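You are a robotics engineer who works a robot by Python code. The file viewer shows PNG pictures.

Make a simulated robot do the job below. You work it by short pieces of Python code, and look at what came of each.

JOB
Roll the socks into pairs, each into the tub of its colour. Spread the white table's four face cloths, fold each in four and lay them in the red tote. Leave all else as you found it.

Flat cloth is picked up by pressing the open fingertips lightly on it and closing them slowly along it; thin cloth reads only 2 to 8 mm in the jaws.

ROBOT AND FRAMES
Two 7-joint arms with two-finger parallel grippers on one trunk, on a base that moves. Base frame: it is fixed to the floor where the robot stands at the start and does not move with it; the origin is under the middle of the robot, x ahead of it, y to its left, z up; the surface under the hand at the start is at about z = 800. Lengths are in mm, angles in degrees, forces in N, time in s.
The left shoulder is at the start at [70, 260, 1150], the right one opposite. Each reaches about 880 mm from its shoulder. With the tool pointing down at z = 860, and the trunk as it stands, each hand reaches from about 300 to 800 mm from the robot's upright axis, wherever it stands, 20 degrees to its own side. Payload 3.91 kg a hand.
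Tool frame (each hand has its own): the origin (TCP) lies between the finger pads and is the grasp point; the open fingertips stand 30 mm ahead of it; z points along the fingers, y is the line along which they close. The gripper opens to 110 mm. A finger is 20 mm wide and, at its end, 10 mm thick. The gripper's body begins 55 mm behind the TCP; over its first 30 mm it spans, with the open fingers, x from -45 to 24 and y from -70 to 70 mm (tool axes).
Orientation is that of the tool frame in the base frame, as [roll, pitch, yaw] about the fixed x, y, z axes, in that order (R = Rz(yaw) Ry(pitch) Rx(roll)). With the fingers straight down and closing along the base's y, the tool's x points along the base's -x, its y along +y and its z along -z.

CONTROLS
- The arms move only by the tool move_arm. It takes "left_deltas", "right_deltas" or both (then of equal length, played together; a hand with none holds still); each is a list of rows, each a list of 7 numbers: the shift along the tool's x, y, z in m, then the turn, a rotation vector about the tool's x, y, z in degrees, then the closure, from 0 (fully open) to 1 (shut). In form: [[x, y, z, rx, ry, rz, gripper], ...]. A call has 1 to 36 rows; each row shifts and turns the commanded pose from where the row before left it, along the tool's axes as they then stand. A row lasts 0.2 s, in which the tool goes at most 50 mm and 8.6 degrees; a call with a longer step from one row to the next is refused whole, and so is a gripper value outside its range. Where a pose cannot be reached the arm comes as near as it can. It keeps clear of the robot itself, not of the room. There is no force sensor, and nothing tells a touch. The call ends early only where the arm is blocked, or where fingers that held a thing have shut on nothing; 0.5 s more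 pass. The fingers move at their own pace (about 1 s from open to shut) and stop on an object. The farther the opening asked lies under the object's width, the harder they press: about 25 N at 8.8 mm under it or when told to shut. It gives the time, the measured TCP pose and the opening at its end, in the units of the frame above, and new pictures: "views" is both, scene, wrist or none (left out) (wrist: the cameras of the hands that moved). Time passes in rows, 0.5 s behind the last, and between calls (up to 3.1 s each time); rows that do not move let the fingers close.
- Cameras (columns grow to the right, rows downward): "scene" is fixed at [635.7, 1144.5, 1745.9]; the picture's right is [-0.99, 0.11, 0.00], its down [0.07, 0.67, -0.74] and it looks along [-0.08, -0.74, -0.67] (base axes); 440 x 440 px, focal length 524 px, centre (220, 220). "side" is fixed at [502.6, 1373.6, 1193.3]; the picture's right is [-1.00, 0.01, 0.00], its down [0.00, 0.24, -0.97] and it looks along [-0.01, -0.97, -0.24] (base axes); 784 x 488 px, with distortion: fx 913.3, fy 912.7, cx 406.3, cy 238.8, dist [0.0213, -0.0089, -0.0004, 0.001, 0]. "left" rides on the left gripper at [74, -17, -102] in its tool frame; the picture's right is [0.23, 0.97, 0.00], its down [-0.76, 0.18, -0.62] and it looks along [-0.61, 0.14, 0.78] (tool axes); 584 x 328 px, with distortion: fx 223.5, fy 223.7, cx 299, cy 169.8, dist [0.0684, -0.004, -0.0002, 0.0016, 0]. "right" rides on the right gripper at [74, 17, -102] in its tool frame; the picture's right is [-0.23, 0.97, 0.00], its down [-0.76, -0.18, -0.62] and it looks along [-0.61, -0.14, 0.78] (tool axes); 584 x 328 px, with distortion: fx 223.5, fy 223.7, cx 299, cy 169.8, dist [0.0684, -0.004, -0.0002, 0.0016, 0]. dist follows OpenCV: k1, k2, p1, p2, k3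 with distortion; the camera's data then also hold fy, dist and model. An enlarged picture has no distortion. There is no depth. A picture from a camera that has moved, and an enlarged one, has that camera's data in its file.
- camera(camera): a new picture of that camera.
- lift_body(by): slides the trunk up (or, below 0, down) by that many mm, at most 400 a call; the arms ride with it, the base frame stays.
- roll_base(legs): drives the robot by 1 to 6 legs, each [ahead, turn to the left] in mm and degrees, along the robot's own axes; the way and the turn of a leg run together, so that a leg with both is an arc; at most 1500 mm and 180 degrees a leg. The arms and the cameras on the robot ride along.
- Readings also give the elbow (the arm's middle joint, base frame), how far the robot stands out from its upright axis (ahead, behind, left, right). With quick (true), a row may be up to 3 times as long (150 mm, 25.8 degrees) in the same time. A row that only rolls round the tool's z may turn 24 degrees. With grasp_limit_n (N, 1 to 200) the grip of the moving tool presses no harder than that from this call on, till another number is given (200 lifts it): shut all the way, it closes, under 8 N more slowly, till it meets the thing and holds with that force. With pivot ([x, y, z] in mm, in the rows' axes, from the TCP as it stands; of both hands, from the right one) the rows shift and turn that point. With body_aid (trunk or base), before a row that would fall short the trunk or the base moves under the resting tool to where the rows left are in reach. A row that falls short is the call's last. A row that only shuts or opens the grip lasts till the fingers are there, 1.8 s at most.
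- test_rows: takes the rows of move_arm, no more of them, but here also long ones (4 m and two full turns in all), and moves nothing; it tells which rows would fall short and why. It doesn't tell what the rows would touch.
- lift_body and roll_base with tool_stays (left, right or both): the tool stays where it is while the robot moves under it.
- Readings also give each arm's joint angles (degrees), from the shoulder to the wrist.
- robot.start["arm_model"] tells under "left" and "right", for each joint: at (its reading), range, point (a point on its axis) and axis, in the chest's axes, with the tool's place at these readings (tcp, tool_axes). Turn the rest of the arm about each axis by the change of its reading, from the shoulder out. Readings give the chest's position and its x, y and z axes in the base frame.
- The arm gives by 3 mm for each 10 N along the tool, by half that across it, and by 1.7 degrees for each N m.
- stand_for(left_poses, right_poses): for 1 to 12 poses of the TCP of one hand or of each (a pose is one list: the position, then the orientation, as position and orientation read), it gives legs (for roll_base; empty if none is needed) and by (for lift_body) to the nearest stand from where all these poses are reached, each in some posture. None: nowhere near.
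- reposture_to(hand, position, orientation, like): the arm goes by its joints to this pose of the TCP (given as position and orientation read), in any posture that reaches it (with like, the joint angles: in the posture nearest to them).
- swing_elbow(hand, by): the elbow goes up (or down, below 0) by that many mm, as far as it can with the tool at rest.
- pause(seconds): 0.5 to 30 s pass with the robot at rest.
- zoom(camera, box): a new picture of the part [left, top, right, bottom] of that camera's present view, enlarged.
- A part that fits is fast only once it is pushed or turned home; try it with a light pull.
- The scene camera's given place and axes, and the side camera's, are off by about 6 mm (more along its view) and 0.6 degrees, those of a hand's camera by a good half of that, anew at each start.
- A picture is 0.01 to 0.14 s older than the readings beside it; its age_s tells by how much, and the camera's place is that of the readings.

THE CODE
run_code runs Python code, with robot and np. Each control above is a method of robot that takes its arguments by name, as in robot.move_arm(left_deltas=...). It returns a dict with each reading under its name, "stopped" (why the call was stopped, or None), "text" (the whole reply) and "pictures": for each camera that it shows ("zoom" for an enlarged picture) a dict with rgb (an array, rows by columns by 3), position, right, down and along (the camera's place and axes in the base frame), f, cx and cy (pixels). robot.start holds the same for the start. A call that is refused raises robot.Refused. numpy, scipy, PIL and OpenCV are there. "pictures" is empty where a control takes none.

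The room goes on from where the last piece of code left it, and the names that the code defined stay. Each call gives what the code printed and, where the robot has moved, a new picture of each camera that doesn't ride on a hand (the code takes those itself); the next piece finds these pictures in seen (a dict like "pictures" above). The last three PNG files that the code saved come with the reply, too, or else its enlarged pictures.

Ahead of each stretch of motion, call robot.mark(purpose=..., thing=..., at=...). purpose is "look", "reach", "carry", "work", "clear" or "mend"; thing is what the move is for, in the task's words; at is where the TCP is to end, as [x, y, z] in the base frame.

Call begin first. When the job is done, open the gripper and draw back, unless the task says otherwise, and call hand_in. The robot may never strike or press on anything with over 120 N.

Request:
begin()

```text
The code runs in /workdir/runs/start0.
time_s: 0.0
left_position: [443.7, 452.5, 1042.4]
left_orientation: [179.9, 0.0, -179.9]
left_gripper_width: 109.9
left_joint angles: [-29.1, 130.7, 27.4, 111.7, -68.0, 28.7, 137.4]
left_elbow: [219.0, 538.0, 1362.0]
right_position: [456.9, 0.6, 1010.2]
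right_orientation: [-179.9, 0.0, -180.0]
right_gripper_width: 109.9
right_joint angles: [136.4, -7.6, -130.8, 104.4, -33.9, 34.5, -157.6]
right_elbow: [341.0, -187.0, 1406.0]
trunk travel left (down, up): [-660.0, 280.0]
robot x, y, heading: [-1.2, -0.2, 0.2]
stands out: [510.0, 280.0, 620.0, 320.0]
chest position: [0.2, 0.3, 1150.3]
chest axes: [[1.0, 0.0, -0.0001], [0.0, 1.0, -0.0002], [0.0001, 0.0002, 1.0]]
at 0 s; pictures: scene, side
```

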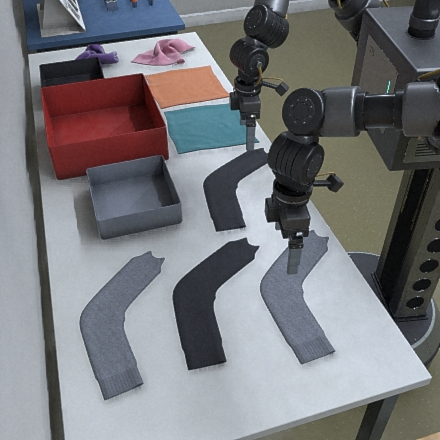

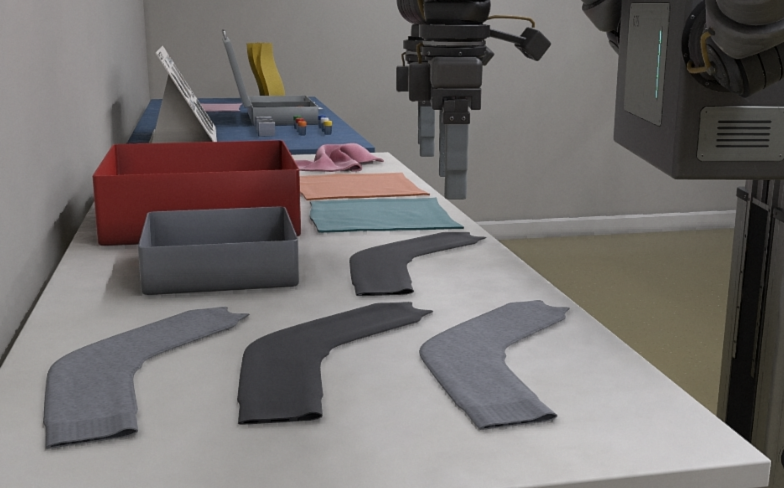

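```python
import numpy as np, cv2, json
from PIL import Image
print(robot.start.keys())
for k,v in robot.start.items():
    if k not in('pictures','text'): print(k, v)
for k,v in robot.start['pictures'].items(): print(k,{a:(b if a!='rgb' else b.shape) for a,b in v.items()})
def save(p,name,s=1):
    im=Image.fromarray(p['rgb'] if isinstance(p,dict) else p)
    if s!=1: im=im.resize((int(im.width*s),int(im.height*s)),Image.LANCZOS)
    im.save(name)
z=robot.zoom(camera='scene',box=[20,20,240,240])
print({a:(b if a!='rgb' else b.shape) for a,b in z['pictures']['zoom'].items()})
zA=z['pictures']['zoom'];save(zA,'a.png')
L=robot.camera(camera='left')['pictures']['left'];save(L,'l.png',1.5)
R=robot.camera(camera='right')['pictures']['right'];save(R,'r.png',1.5)
print({a:(b if a!='rgb' else b.shape) for a,b in L.items()})
```

```text
dict_keys(['stopped', 'text', 'time_s', 'left_position', 'left_orientation', 'left_gripper_width', 'left_joint angles', 'left_elbow', 'right_position', 'right_orientation', 'right_gripper_width', 'right_joint angles', 'right_elbow', 'trunk travel left (down, up)', 'robot x, y, heading', 'stands out', 'chest position', 'chest axes', 'pictures', 'arm_model'])
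stopped None
time_s 0.0
left_position [443.7, 452.5, 1042.4]
left_orientation [179.9, 0.0, -179.9]
left_gripper_width 109.9
left_joint angles [-29.1, 130.7, 27.4, 111.7, -68.0, 28.7, 137.4]
left_elbow [219.0, 538.0, 1362.0]
right_position [456.9, 0.6, 1010.2]
right_orientation [-179.9, 0.0, -180.0]
right_gripper_width 109.9
right_joint angles [136.4, -7.6, -130.8, 104.4, -33.9, 34.5, -157.6]
right_elbow [341.0, -187.0, 1406.0]
trunk travel left (down, up) [-660.0, 280.0]
robot x, y, heading [-1.2, -0.2, 0.2]
stands out [510.0, 280.0, 620.0, 320.0]
chest position [0.2, 0.3, 1150.3]
chest axes [[1.0, 0.0, -0.0001], [0.0, 1.0, -0.0002], [0.0001, 0.0002, 1.0]]
arm_model {'left': {'at': [-29.12, 130.68, 27.41, 111.7, -68.05, 28.71, 137.38], 'range': [[-66.0, 170.0], [-23.0, 147.0], [-147.0, 147.0], [2.0, 144.0], [-84.0, 84.0], [-115.0, 115.0], [-172.0, 172.0]], 'point': [[69.8, 187.5, 0.1], [69.8, 259.9, 0.1], [105.8, 346.0, 64.8], [219.2, 537.5, 211.7], [415.8, 426.2, 150.4], [443.2, 451.6, 82.5], [443.2, 451.7, 27.5]], 'axis': [[0.0, -1.0, -0.0002], [0.8736, 0.0001, -0.4866], [-0.3171, -0.7583, -0.5696], [0.0746, 0.5788, -0.8121], [-0.6443, -0.5936, -0.4823], [-0.6781, 0.735, 0.0012], [-0.0008, -0.0024, 1.0]], 'slides': [False, False, False, False, False, False, False], 'tcp': [443.4, 452.0, -107.5], 'tool_axes': [[-1.0, -0.0013, -0.0008], [-0.0013, 1.0, 0.0024], [0.0008, 0.0024, -1.0]]}, 'right': {'at': [136.43, -7.62, -130.85, 104.4, -33.86, 34.45, -157.63], 'range': [[-66.0, 170.0], [-23.0, 147.0], [-147.0, 147.0], [2.0, 144.0], [-84.0, 84.0], [-115.0, 115.0], [-172.0, 172.0]], 'point': [[69.8, -188.1, 0.0], [69.8, -260.4, 0.0], [147.4, -245.4, 81.6], [340.9, -187.1, 255.6], [416.1, -16.4, 114.0], [456.6, 0.3, 50.1], [456.6, 0.2, -4.9]], 'axis': [[0.0, -1.0, -0.0002], [0.7246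, 0.0002, -0.6892], [0.6831, 0.1324, 0.7182], [-0.6079, 0.6481, 0.4587], [0.7623, 0.3148, 0.5655], [-0.3811, 0.9246, -0.0009], [0.0001, -0.001, -1.0]], 'slides': [False, False, False, False, False, False, False], 'tcp': [456.6, 0.1, -139.9], 'tool_axes': [[-1.0, -0.0005, -0.0001], [-0.0005, 1.0, -0.001], [0.0001, -0.001, -1.0]]}}
scene {'position': array([ 635.7, 1144.5, 1745.9]), 'right': array([-0.9944,  0.1058,  0.    ]), 'down': array([ 0.0712,  0.6691, -0.7397]), 'along': array([-0.0782, -0.7356, -0.6729]), 'f': 524.5, 'cx': 220.0, 'cy': 220.0, 'age_s': 0.09, 'rgb': (440, 440, 3)}
right {'position': array([ 383.7,   18.4, 1112.9]), 'right': array([ 0.2266,  0.974 , -0.002 ]), 'down': array([ 0.7622, -0.1761,  0.6229]), 'along': array([ 0.6063, -0.1427, -0.7823]), 'f': 223.5, 'cx': 299.0, 'cy': 169.8, 'fy': 223.7, 'dist': array([ 0.0684, -0.004 , -0.0002,  0.0016,  0.    ]), 'model': 'radial', 'age_s': 0.089, 'rgb': (328, 584, 3)}
left {'position': array([ 370.2,  435.4, 1143.6]), 'right': array([-0.2284,  0.9736,  0.0013]), 'down': array([0.7614, 0.1779, 0.6235]), 'along': array([ 0.6068,  0.1434, -0.7819]), 'f': 223.5, 'cx': 299.0, 'cy': 169.8, 'fy': 223.7, 'dist': array([ 0.0684, -0.004 , -0.0002,  0.0016,  0.    ]), 'model': 'radial', 'age_s': 0.075, 'rgb': (328, 584, 3)}
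side {'position': array([ 502.6, 1373.6, 1193.3]), 'right': array([-1.   ,  0.006,  0.   ]), 'down': array([ 0.0014,  0.2425, -0.9702]), 'along': array([-0.0058, -0.9701, -0.2425]), 'f': 913.3, 'cx': 406.3, 'cy': 238.8, 'fy': 912.7, 'dist': array([ 0.0213, -0.0089, -0.0004,  0.001 ,  0.    ]), 'model': 'radial', 'age_s': 0.091, 'rgb': (488, 784, 3)}
{'position': array([ 635.7, 1144.5, 1745.9]), 'right': array([-0.9944,  0.1058,  0.    ]), 'down': array([ 0.0712,  0.6691, -0.7397]), 'along': array([-0.0782, -0.7356, -0.6729]), 'f': 1049.0, 'cx': 400.0, 'cy': 400.0, 'age_s': 0.09, 'rgb': (440, 440, 3)}
{'position': array([ 370.2,  435.4, 1143.6]), 'right': array([-0.2284,  0.9736,  0.0013]), 'down': array([0.7614, 0.1779, 0.6235]), 'along': array([ 0.6068,  0.1434, -0.7819]), 'f': 223.5, 'cx': 299.0, 'cy': 169.8, 'fy': 223.7, 'dist': array([ 0.0684, -0.004 , -0.0002,  0.0016,  0.    ]), 'model': 'radial', 'age_s': 0.075, 'rgb': (328, 584, 3)}
at 0 s; pictures: a.png, l.png, r.png
```

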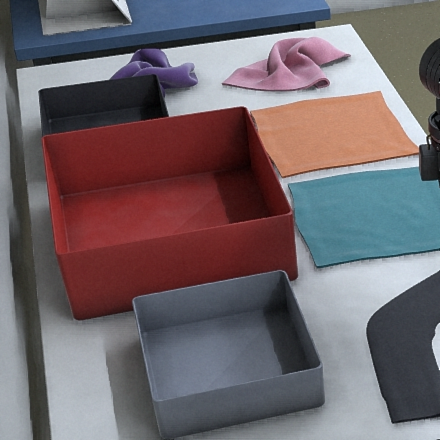

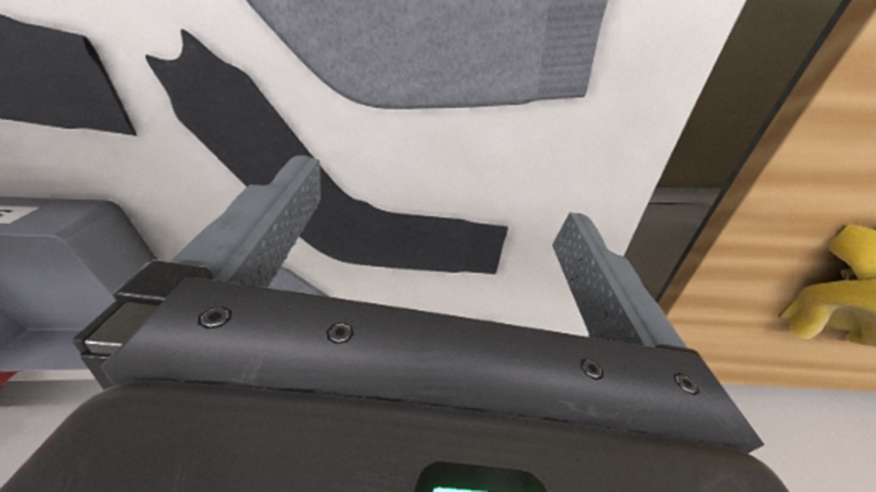

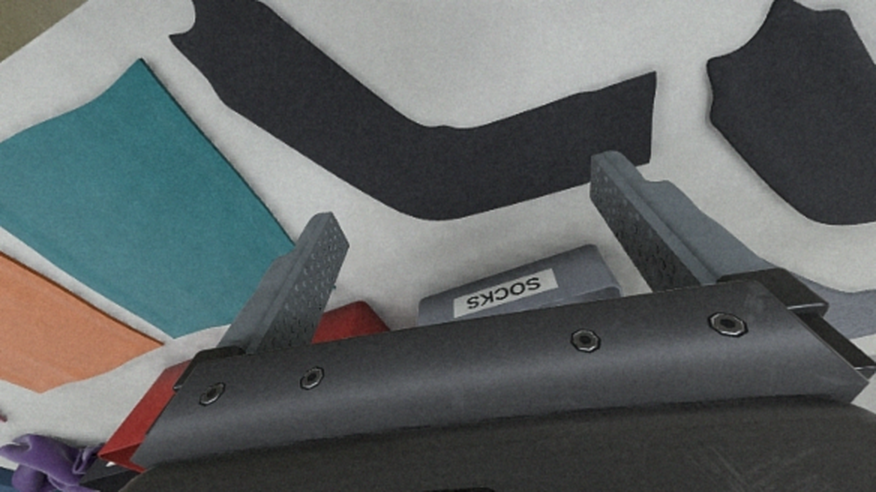

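```python
from scipy.spatial.transform import Rotation as Rot
def proj(p,P):
    P=np.asarray(P,float); d=P-p['position']
    zc=d@p['along']; x=(d@p['right'])/zc; y=(d@p['down'])/zc
    if p.get('dist') is not None:
        k1,k2,p1,p2,k3=p['dist']; r2=x*x+y*y; g=1+k1*r2+k2*r2**2+k3*r2**3
        bad=r2>4.0
        x,y=x*g+2*p1*x*y+p2*(r2+2*x*x), y*g+p1*(r2+2*y*y)+2*p2*x*y
        x=np.where(bad,1e3,x)
    x=np.where(zc<=0,1e3,x)
    return np.stack([p['cx']+p['f']*x,p['cy']+p.get('fy',p['f'])*y],-1)
def ray(p,u,v):
    x=(u-p['cx'])/p['f']; y=(v-p['cy'])/p.get('fy',p['f'])
    if p.get('dist') is not None:
        x,y=cv2.undistortPointsIter(np.array([[[x,y]]],float),np.eye(3),np.array(p['dist']),None,None,(3,50,1e-9))[0,0]
    d=p['along']+x*p['right']+y*p['down']; return d/np.linalg.norm(d)
def onz(p,u,v,z=800):
    d=ray(p,u,v); return p['position']+d*(z-p['position'][2])/d[2]
def tri(obs):
    A=np.zeros((3,3));b=np.zeros(3)
    for p,u,v in obs:
        d=ray(p,u,v);M=np.eye(3)-np.outer(d,d);A+=M;b+=M@p['position']
    X=np.linalg.solve(A,b)
    return X,[float(np.linalg.norm(np.cross(X-p['position'],ray(p,u,v)))) for p,u,v in obs]
def mosaic(cam,box,s=4):
    # undistorted enlarged mosaic of a fixed camera; box in the camera's pixels
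    base=robot.start['pictures'][cam]; H,W=base['rgb'].shape[:2]
    l,t,r,b=box; f=base['f']*s
    out=dict(position=base['position'],right=base['right'],down=base['down'],along=base['along'],f=f,cx=(base['cx']-l)*s,cy=(base['cy']-t)*s)
    ow,oh=int((r-l)*s),int((b-t)*s); img=np.zeros((oh,ow,3),np.uint8)
    uu,vv=np.meshgrid(np.arange(ow),np.arange(oh))
    D=out['along']+((uu-out['cx'])/f)[...,None]*out['right']+((vv-out['cy'])/f)[...,None]*out['down']
    P=out['position']+D*1000
    tw,th=W/s,H/s
    nx=max(1,int(np.ceil((r-l-4)/(tw-4))));ny=max(1,int(np.ceil((b-t-4)/(th-4))))
    for x0 in np.linspace(l,max(l,r-tw),nx):
        for y0 in np.linspace(t,max(t,b-th),ny):
            x0c=min(x0,W-tw);y0c=min(y0,H-th)
            z=robot.zoom(camera=cam,box=[int(x0c),int(y0c),int(x0c)+int(tw),int(y0c)+int(th)])['pictures']['zoom']
            m=proj(z,P).astype(np.float32); h,w=z['rgb'].shape[:2]
            ok=(m[...,0]>=0)&(m[...,0]<=w-1)&(m[...,1]>=0)&(m[...,1]<=h-1)
            wv=cv2.remap(z['rgb'],m[...,0],m[...,1],cv2.INTER_LINEAR); img[ok]=wv[ok]
    out['rgb']=img; return out
def ortho(p,xr,yr,z=800,s=1.0,grid=50,name=None,marks=()):
    # up = +x, left = +y
    xs=np.arange(xr[1],xr[0],-1/s); ys=np.arange(yr[1],yr[0],-1/s)
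    Y,X=np.meshgrid(ys,xs); P=np.stack([X,Y,np.full_like(X,z)],-1)
    m=proj(p,P).astype(np.float32)
    im=cv2.remap(p['rgb'],m[...,0],m[...,1],cv2.INTER_CUBIC)
    if grid:
        ov=im.copy()
        for x in range(int(np.ceil(xr[0]/grid))*grid,int(xr[1])+1,grid):
            r=int(round((xr[1]-x)*s)); cv2.line(ov,(0,r),(im.shape[1],r),(255,255,0),1)
        for y in range(int(np.ceil(yr[0]/grid))*grid,int(yr[1])+1,grid):
            c=int(round((yr[1]-y)*s)); cv2.line(ov,(c,0),(c,im.shape[0]),(255,255,0),1)
        im=cv2.addWeighted(im,0.72,ov,0.28,0)
        for x in range(int(np.ceil(xr[0]/grid))*grid,int(xr[1])+1,grid):
            r=int(round((xr[1]-x)*s)); cv2.putText(im,str(x),(2,r-2),0,0.38,(255,60,0),1,cv2.LINE_AA)
        stp=grid*(1 if grid*s>=40 else 2)
        for y in range(int(np.ceil(yr[0]/stp))*stp,int(yr[1])+1,stp):
            c=int(round((yr[1]-y)*s)); cv2.putText(im,str(y),(c-14,11),0,0.38,(255,60,0),1,cv2.LINE_AA)
    for q in marks:
        cv2.drawMarker(im,(int(round((yr[1]-q[1])*s)),int(round((xr[1]-q[0])*s))),(0,255,0),cv2.MARKER_CROSS,10,1)
    if name: Image.fromarray(im).save(name)
    return im
S0=mosaic('scene',[0,0,440,440],4)
save(S0,'a.png',0.7)
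ortho(S0,(250,1050),(-1000,750),800,0.9,name='b.png')
D0=mosaic('side',[0,0,784,488],2)
save(D0,'c.png')
```

```text
at 0 s; pictures: a.png, b.png, c.png
```

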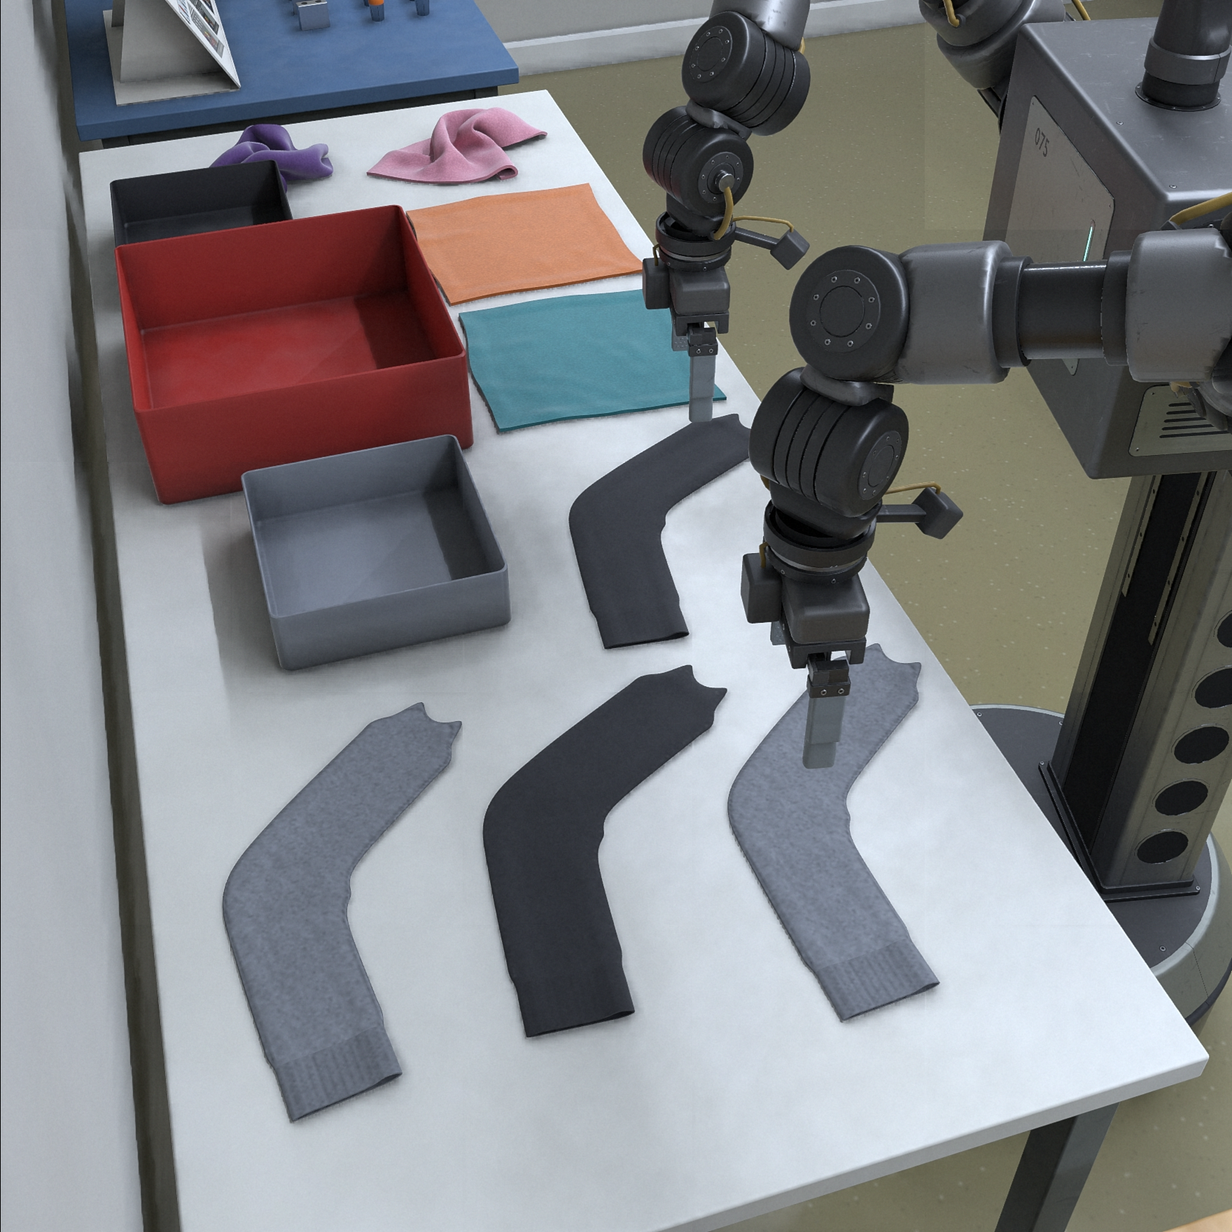

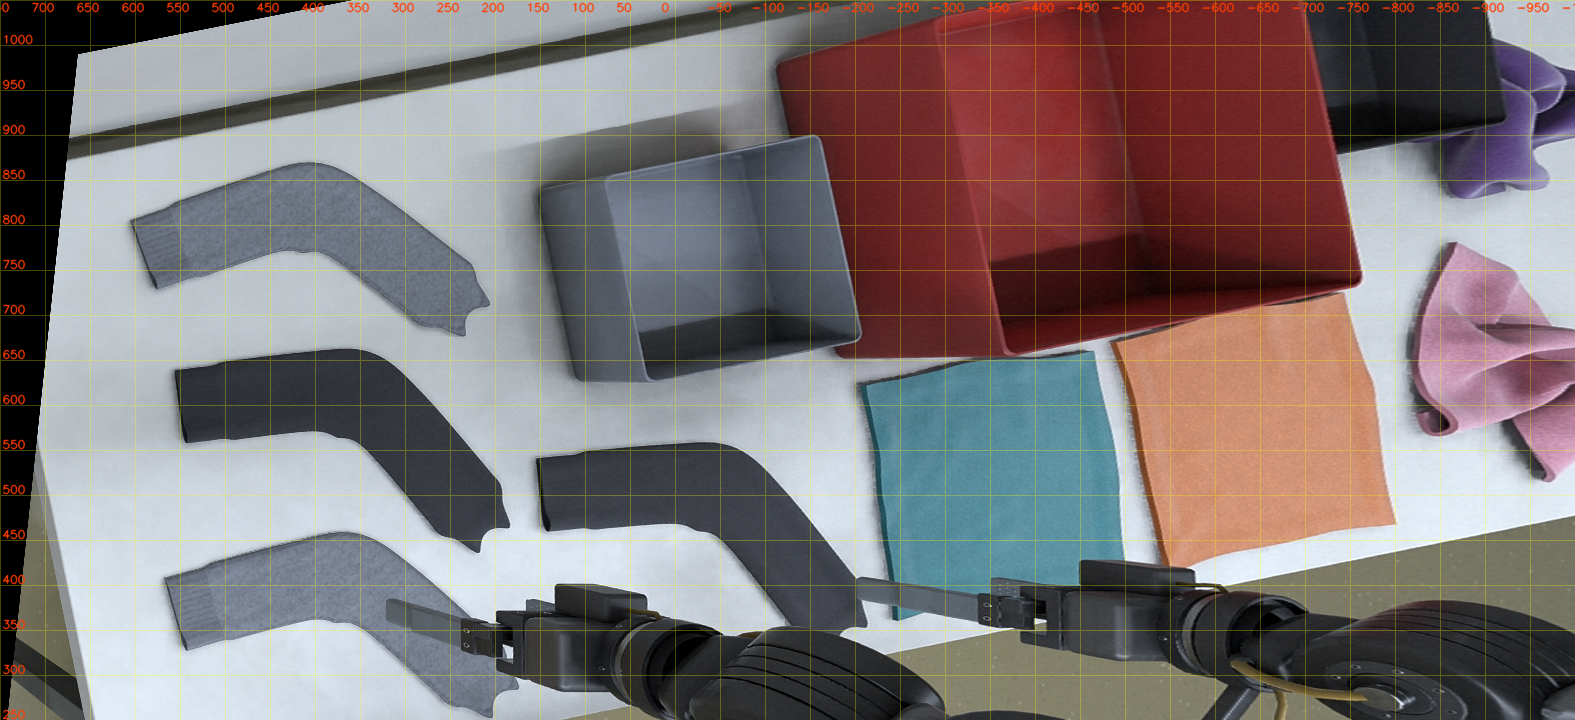

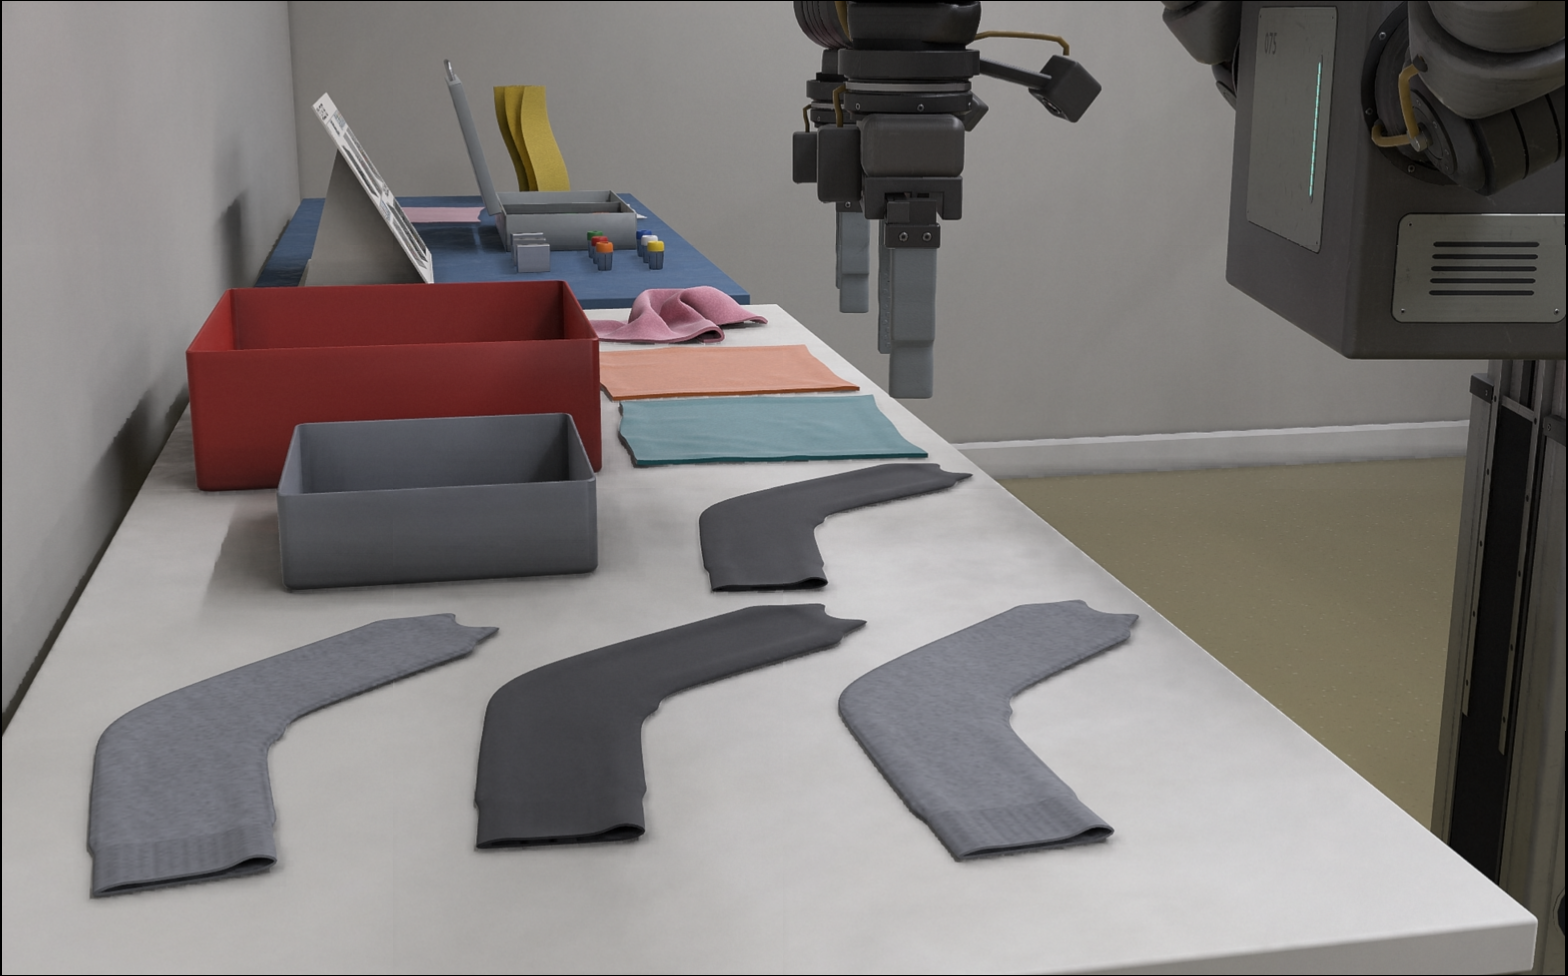

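```python
k=1/0.7
pts={'greyN cuff a':((842,1020),(958,860)),'greyN cuff b':((939,986),(1113,833)),'blk cuff a':((526,1036),(475,850)),'greyF cuff a':((292,1120),(92,896)),'greyF toe':((461,722),(498,629)),'blk toe':((727,688),(866,622)),'blk2 cuff':((605,648),(712,590)),'table corner':((1208,1057),(1536,917)),'table far corner':((546,90),(777,305)),'teal':((498,432),(634,465)),'teal2':((726,398),(927,456)),
'red rim1':((135,409),(188,353)),'red rim2':((465,353),(598,339)),'red rim3':((402,206),(564,281)),'red rim4':((116,246),(229,289)),'grey rim1':((274,617),(278,495)),'grey rim2':((505,567),(595,480)),'grey rim3':((456,436),(571,414)),'grey rim4':((243,473),(296,425)),'pink top':((480,109),(700,287))}
for n,(a,b) in pts.items():
    X,e=tri([(S0,a[0]*k,a[1]*k),(D0,*b)]); print(n,X.round(0),np.round(e,1),onz(S0,a[0]*k,a[1]*k).round(0))
for n,a in {'tbl far back':(80,153),'tbl near back':(178,1232),'blk rim':(111,182),'blk rim2':(277,161),'blue':(518,68),'blue2':(78,125)}.items(): print(n,onz(S0,a[0]*k,a[1]*k).round(0),onz(S0,a[0]*k,a[1]*k,875).round(0))
S6=mosaic('scene',[20,10,240,130],6);save(S6,'a.png')
ortho(S6,(350,1300),(-1400,-150),800,1.0,name='b.png')
im=np.vstack([ortho(L,(250,900),(-100,800),800,0.9),ortho(R,(250,900),(-500,400),800,0.9)]);save(im,'c.png')
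```

```text
greyN cuff a [419. 573. 808.] [9.7 9.7] [407. 567. 800.]
greyN cuff b [343. 555. 813.] [9.4 9.4] [329. 546. 800.]
blk cuff a [649. 566. 810.] [10.6 10.6] [639. 556. 800.]
greyF cuff a [812. 617. 813.] [10.8 10.8] [805. 604. 800.]
greyF toe [687. 255. 816.] [11.3 11.3] [677. 235. 800.]
blk toe [450. 235. 814.] [11.1 11.1] [436. 218. 800.]
blk2 cuff [554. 176. 817.] [11.2 11.2] [541. 154. 800.]
table corner [164. 627. 804.] [8.8 8.8] [152. 624. 800.]
table far corner [  523. -1050.   829.] [13.5 13.5] [  505. -1128.   800.]
teal [ 636. -167.  823.] [12.4 12.4] [ 624. -205.  800.]
teal2 [ 380. -210.  820.] [11.9 11.9] [ 361. -245.  800.]
red rim1 [984. -80. 936.] [11.9 11.9] [1031. -294.  800.]
red rim2 [ 663. -148.  936.] [11.1 11.1] [ 655. -372.  800.]
red rim3 [ 729. -464.  942.] [13.5 13.5] [ 731. -758.  800.]
red rim4 [1047. -400.  942.] [12.9 12.9] [1107. -683.  800.]
grey rim1 [843. 180. 886.] [12.4 12.4] [851.  77. 800.]
grey rim2 [638. 129. 883.] [10. 10.] [628.  27. 800.]
grey rim3 [678. -72. 888.] [11.3 11.3] [ 670. -203.  800.]
grey rim4 [886. -30. 888.] [13.1 13.1] [ 899. -158.  800.]
pink top [ 621. -889.  874.] [8.1 8.1] [  611. -1067.   800.]
tbl far back [1200. -975.  800.] [1155. -807.  875.]
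tbl near back [875. 676. 800.] [856. 714. 875.]
blk rim [1141. -875.  800.] [1101. -714.  875.]
blk rim2 [ 911. -918.  800.] [ 889. -754.  875.]
blue [  544. -1221.   800.] [  551. -1033.   875.]
blue2 [ 1219. -1074.   800.] [1172. -898.  875.]
at 0 s; pictures: a.png, b.png, c.png
```

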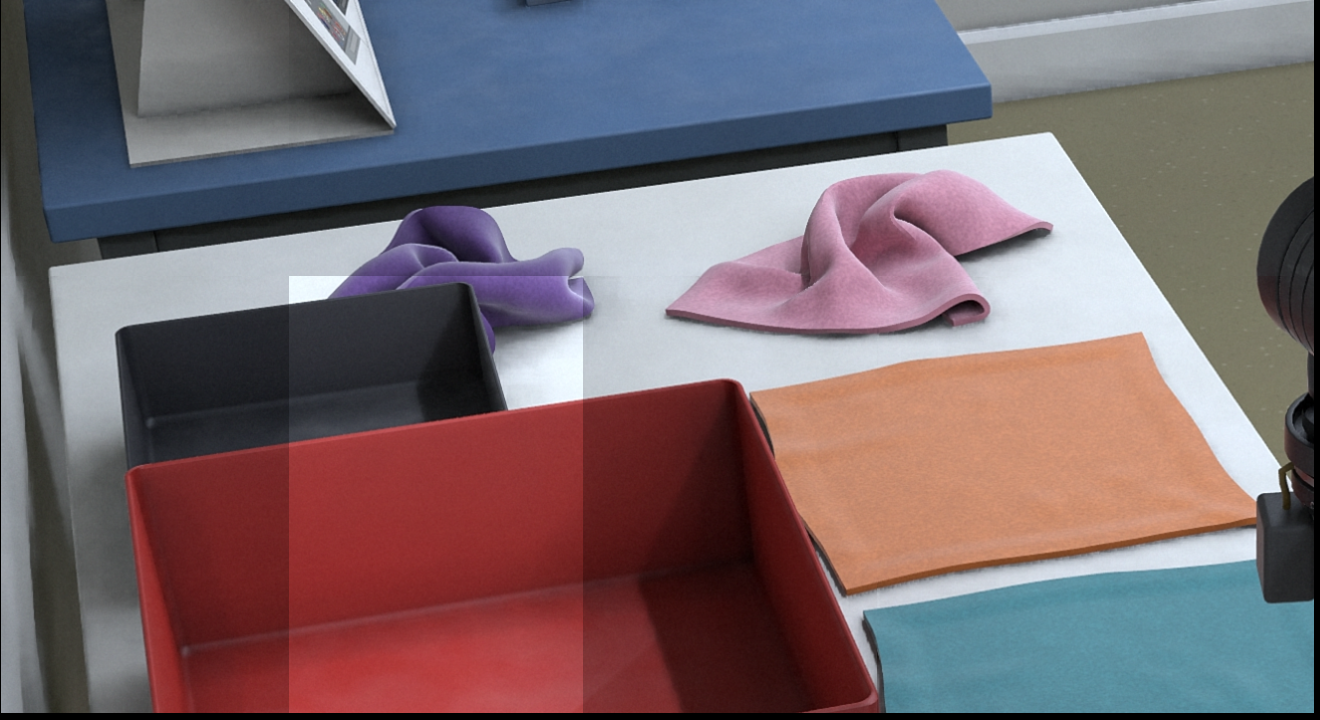

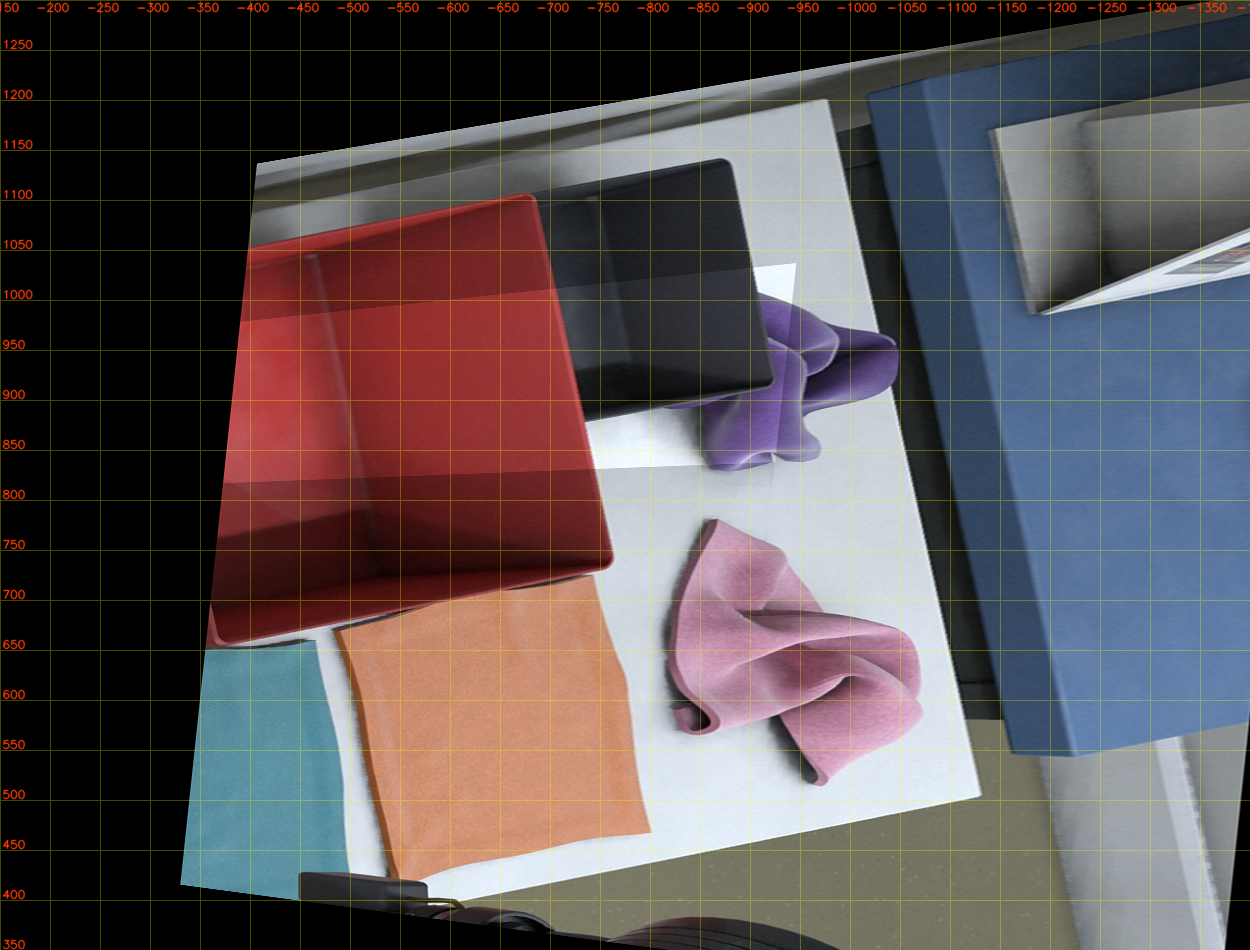

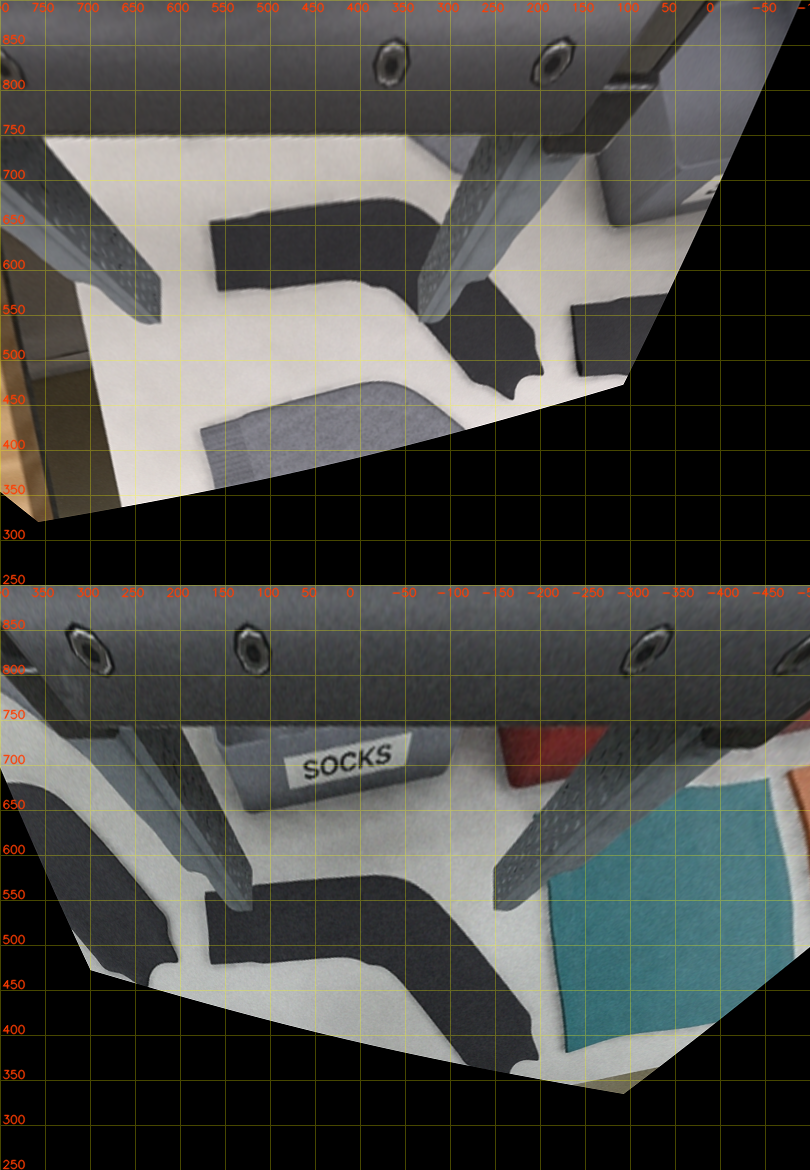

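```python
def zm(cam,box): return robot.zoom(camera=cam,box=box)['pictures']['zoom']
def hmos(cam,s=3,box=None):
    # undistorted enlarged mosaic of a hand camera's present view
    base=robot.camera(camera=cam)['pictures'][cam]; H,W=base['rgb'].shape[:2]
    l,t,r,b=box or (0,0,W,H); f=base['f']*s
    out=dict(position=base['position'],right=base['right'],down=base['down'],along=base['along'],f=f,cx=(base['cx']-l)*s,cy=(base['cy']-t)*s)
    ow,oh=int((r-l)*s),int((b-t)*s)
    uu,vv=np.meshgrid(np.arange(ow),np.arange(oh))
    P=out['position']+1000*(out['along']+((uu-out['cx'])/f)[...,None]*out['right']+((vv-out['cy'])/f)[...,None]*out['down'])
    m=proj(base,P).astype(np.float32); img=cv2.remap(base['rgb'],m[...,0],m[...,1],cv2.INTER_CUBIC)
    tw=int(min(H,170))
    for x0 in np.linspace(l,max(l,r-tw),max(1,int(np.ceil((r-l)/(tw-25))))):
        for y0 in np.linspace(t,max(t,b-tw),max(1,int(np.ceil((b-t)/(tw-25))))):
            x0=int(min(x0,W-tw));y0=int(min(y0,H-tw))
            z=zm(cam,[x0,y0,x0+tw,y0+tw]); m=proj(z,P).astype(np.float32); h,w=z['rgb'].shape[:2]
            ok=(m[...,0]>=0)&(m[...,0]<=w-1)&(m[...,1]>=0)&(m[...,1]<=h-1)
            img[ok]=cv2.remap(z['rgb'],m[...,0],m[...,1],cv2.INTER_LINEAR)[ok]
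    out['rgb']=img; return out
z=zm('left',[0,0,200,100]);print(z['rgb'].shape,z['f'],z['cx'],z['cy'],z['along'])
L0=hmos('left',2.5);R0=hmos('right',2.5);save(L0,'a.png');save(R0,'b.png')
```

```text
(327, 584, 3) 730.2 894.1 532.6 [ 0.6068  0.1434 -0.7819]
at 0 s; pictures: a.png, b.png
```

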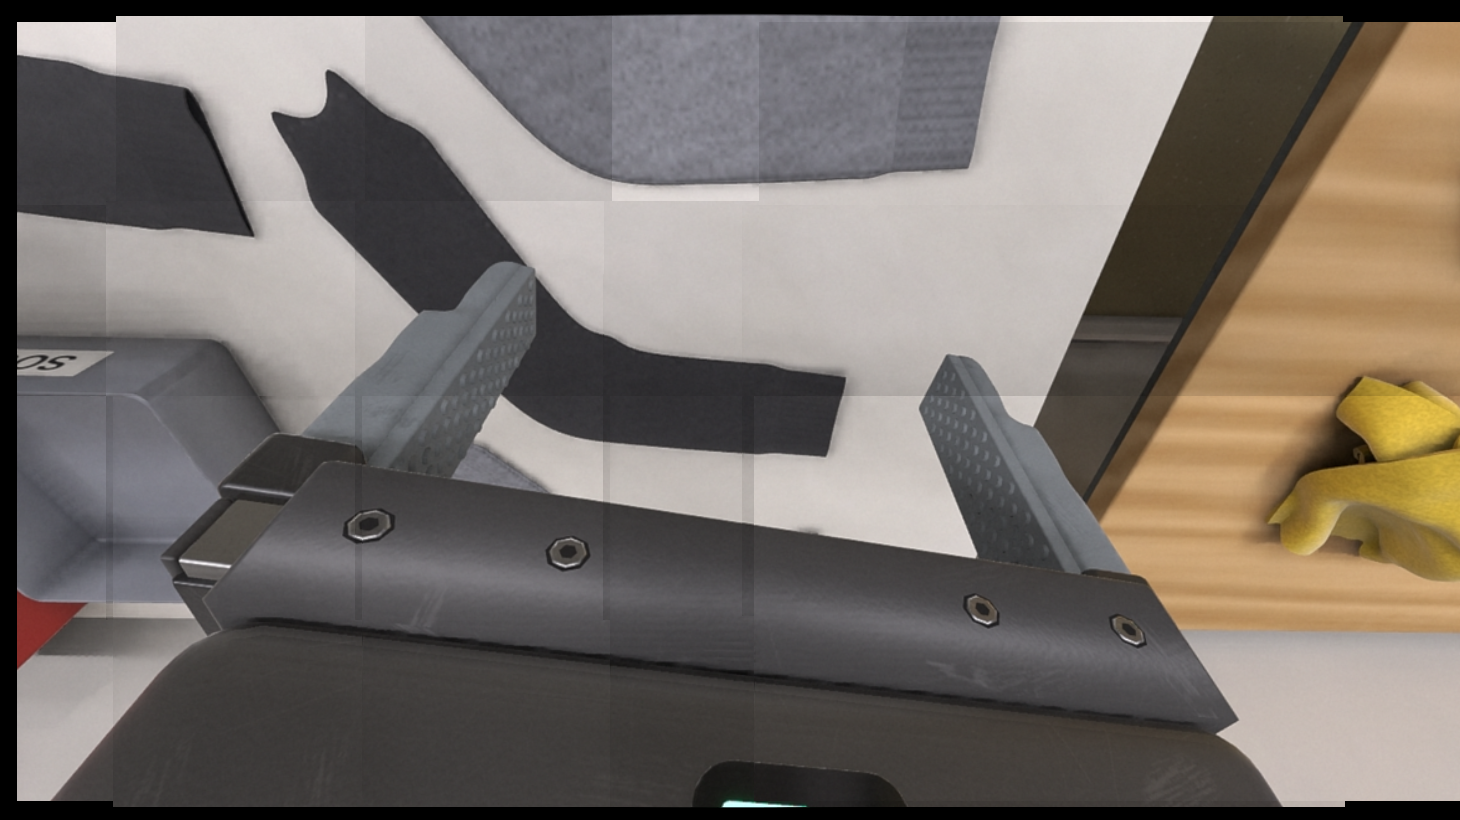

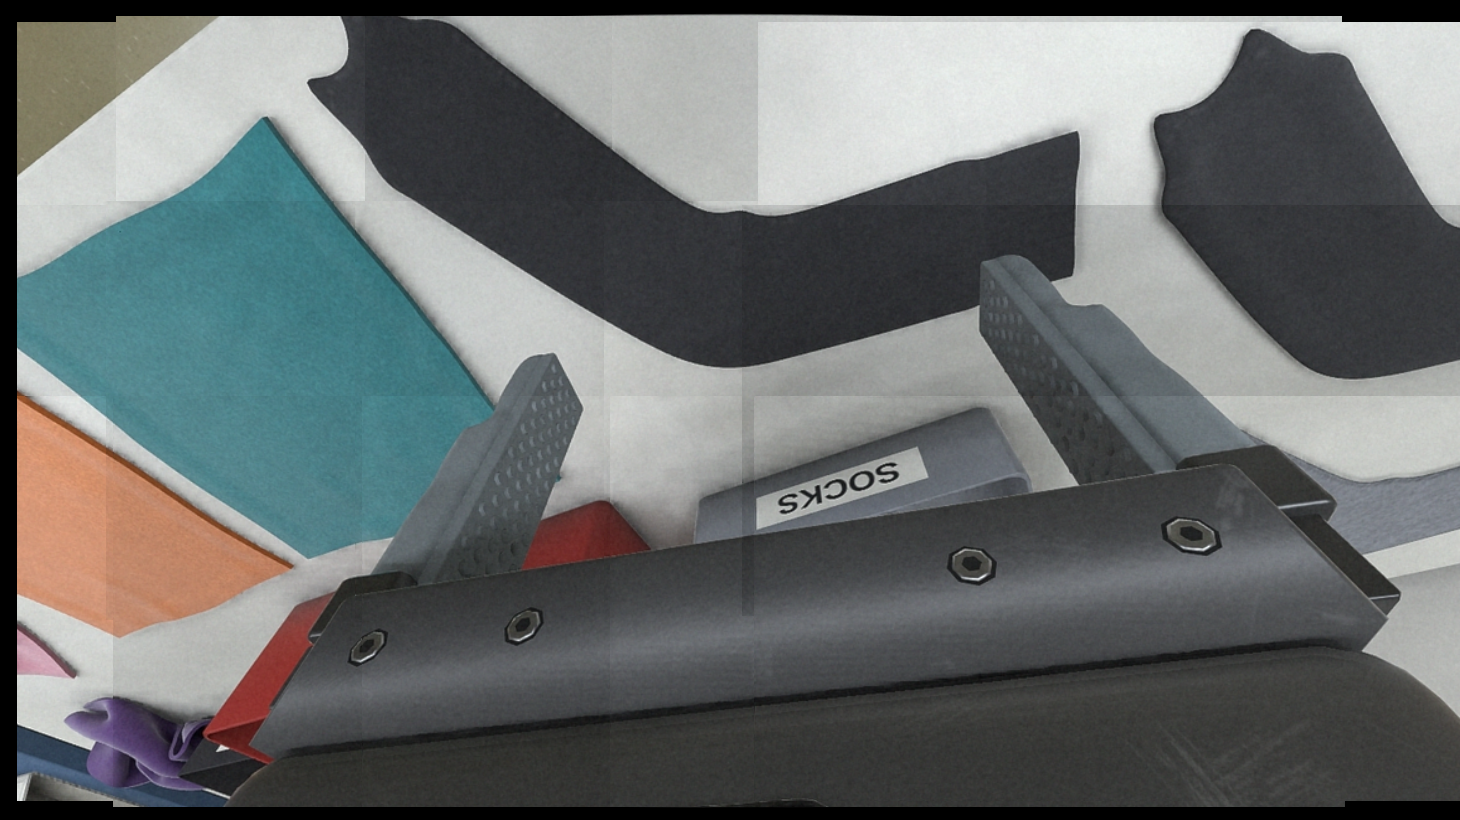

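```python
from scipy.optimize import least_squares
k=1/0.7
F=[dict(S=(727,688),D=(866,622),L=(329,70),R=(1255,30)),dict(S=(691,665),D=(822,604),L=(272,113),R=(1156,119)),
dict(S=(689,635),D=(827,583),L=(188,89),R=(1078,131)),dict(S=(605,648),D=(712,590),L=(255,236),R=(1073,275)),
dict(S=(634,1013),D=(644,834),L=(846,378)),dict(S=(526,1036),D=(475,850),L=(827,456)),dict(S=(842,1020),D=(958,860),L=(969,168)),
dict(S=(726,398),D=(927,456),R=(265,117)),dict(S=(738,414),D=(938,464),R=(308,81)),dict(S=(459,313),D=(620,402),R=(311,558)),
dict(S=(451,303),R=(292,567)),dict(S=(408,211),R=(121,636)),dict(S=(368,174),R=(75,676)),
dict(S=(1208,1057),D=(1536,917)),dict(S=(546,90),D=(777,305)),dict(S=(292,1120),D=(92,896)),dict(S=(461,722),D=(498,629)),dict(S=(939,986),D=(1113,833)),dict(S=(590,184),D=(806,346))]
nflat=len(F)
F+=[dict(S=a,D=b) for n,(a,b) in pts.items() if 'rim' in n]
def Rm(o): return Rot.from_euler('xyz',o,degrees=True).as_matrix()
st=robot.start
def tp(h,p): return np.array(st[h+'_position'])+Rm(st[h+'_orientation'])@np.array(p,float)
K=[('L',tp('left',(10,55,30)),(950,354)),('L',tp('left',(-10,55,30)),(920,408)),('L',tp('left',(10,-55,30)),(535,269)),
('R',tp('right',(10,-55,30)),(555,353)),('R',tp('right',(-10,-55,30)),(583,408)),('R',tp('right',(10,55,30)),(980,262)),('R',tp('right',(-10,55,30)),(980,330)),
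('S',tp('left',(0,62,30)),(819,767)),('D',tp('left',(0,60,30)),(911,398)),('S',tp('right',(0,62,30)),(701,420)),('D',tp('right',(0,60,30)),(855,313)),('D',tp('left',(-10,-60,30)),(879,352))]
C0=dict(S=S0,D=D0,L=L0,R=R0); names='SDLR'
def adj(p,x):
    q=dict(p); Rr=Rot.from_rotvec(np.radians(x[3:6])).as_matrix(); q['position']=p['position']+x[:3]
    for a in('right','down','along'): q[a]=Rr@p[a]
    return q
sc=lambda c,uv:np.array(uv,float)*(k if c=='S' else 1)
X0=np.array([tri([(C0[c],*sc(c,uv)) for c,uv in f.items()])[0] for f in F])
def res(x):
    C={c:adj(C0[c],x[6*i:6*i+6]) for i,c in enumerate(names)}; X=x[25:].reshape(-1,3); r=[]
    for f,P in zip(F,X):
        for c,uv in f.items(): r+=list((proj(C[c],P)-sc(c,uv))/2.0)
    for c,P,uv in K: r+=list((proj(C[c],P)-sc(c,uv))/(4.0 if c in 'LR' else 2.5))
    for i,c in enumerate(names):
        s=1 if c in 'SD' else .55
        r+=list(x[6*i:6*i+3]/(7*s))+list(x[6*i+3:6*i+6]/(0.6*s))
    for j in range(nflat): r.append((X[j,2]-(0 if j in(13,14) else 3.5)-x[24])/2.0)
    return np.array(r)
sol=least_squares(res,np.r_[np.zeros(24),800,X0.ravel()],loss='soft_l1')
x=sol.x; print('table z',x[24],'cost',sol.cost); print(x[:24].reshape(4,6).round(2)); print(x[25:].reshape(-1,3).round(1))
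CAL={c:x[6*i:6*i+6] for i,c in enumerate(names)}
J=sol.jac; print('sd z',np.sqrt(np.linalg.inv(J.T@J)[24,24]))
```

```text
table z 799.6199993604166 cost 12.529624514765556
[[ 3.42  7.26  1.8   0.12 -0.43  0.31]
 [-4.62 -0.42  0.75  0.4   0.15 -0.11]
 [-2.33  0.55  0.8  -0.21  0.02 -0.3 ]
 [-1.03 -4.66 -3.42  0.02 -0.15 -0.07]]
[[  452.5   231.1   802.6]
 [  480.9   196.    802.2]
 [  477.2   158.2   804.6]
 [  556.7   166.3   802.8]
 [  572.6   556.    804.4]
 [  652.5   566.4   802. ]
 [  421.6   577.5   802.2]
 [  380.8  -228.4   802.6]
 [  372.6  -197.1   802.6]
 [  678.8  -444.8   804.3]
 [  688.1  -472.4   802.8]
 [  743.   -719.9   803.7]
 [  799.2  -844.6   802.8]
 [  167.1   632.9   800.5]
 [  527.3 -1112.1   799.4]
 [  818.    615.    802.8]
 [  692.4   246.9   802.8]
 [  344.4   557.6   805.2]
 [  488.   -774.8   803.2]
 [  998.   -105.8   918.4]
 [  669.2  -171.1   918.8]
 [  737.6  -503.4   920.5]
 [ 1065.6  -442.8   920.5]
 [  851.2   166.7   871.2]
 [  642.9   117.4   868.8]
 [  684.1   -92.1   870.6]
 [  897.    -52.    870.5]]
sd z 1.2221478566984914
at 0 s; pictures: none, as the robot has not moved
```

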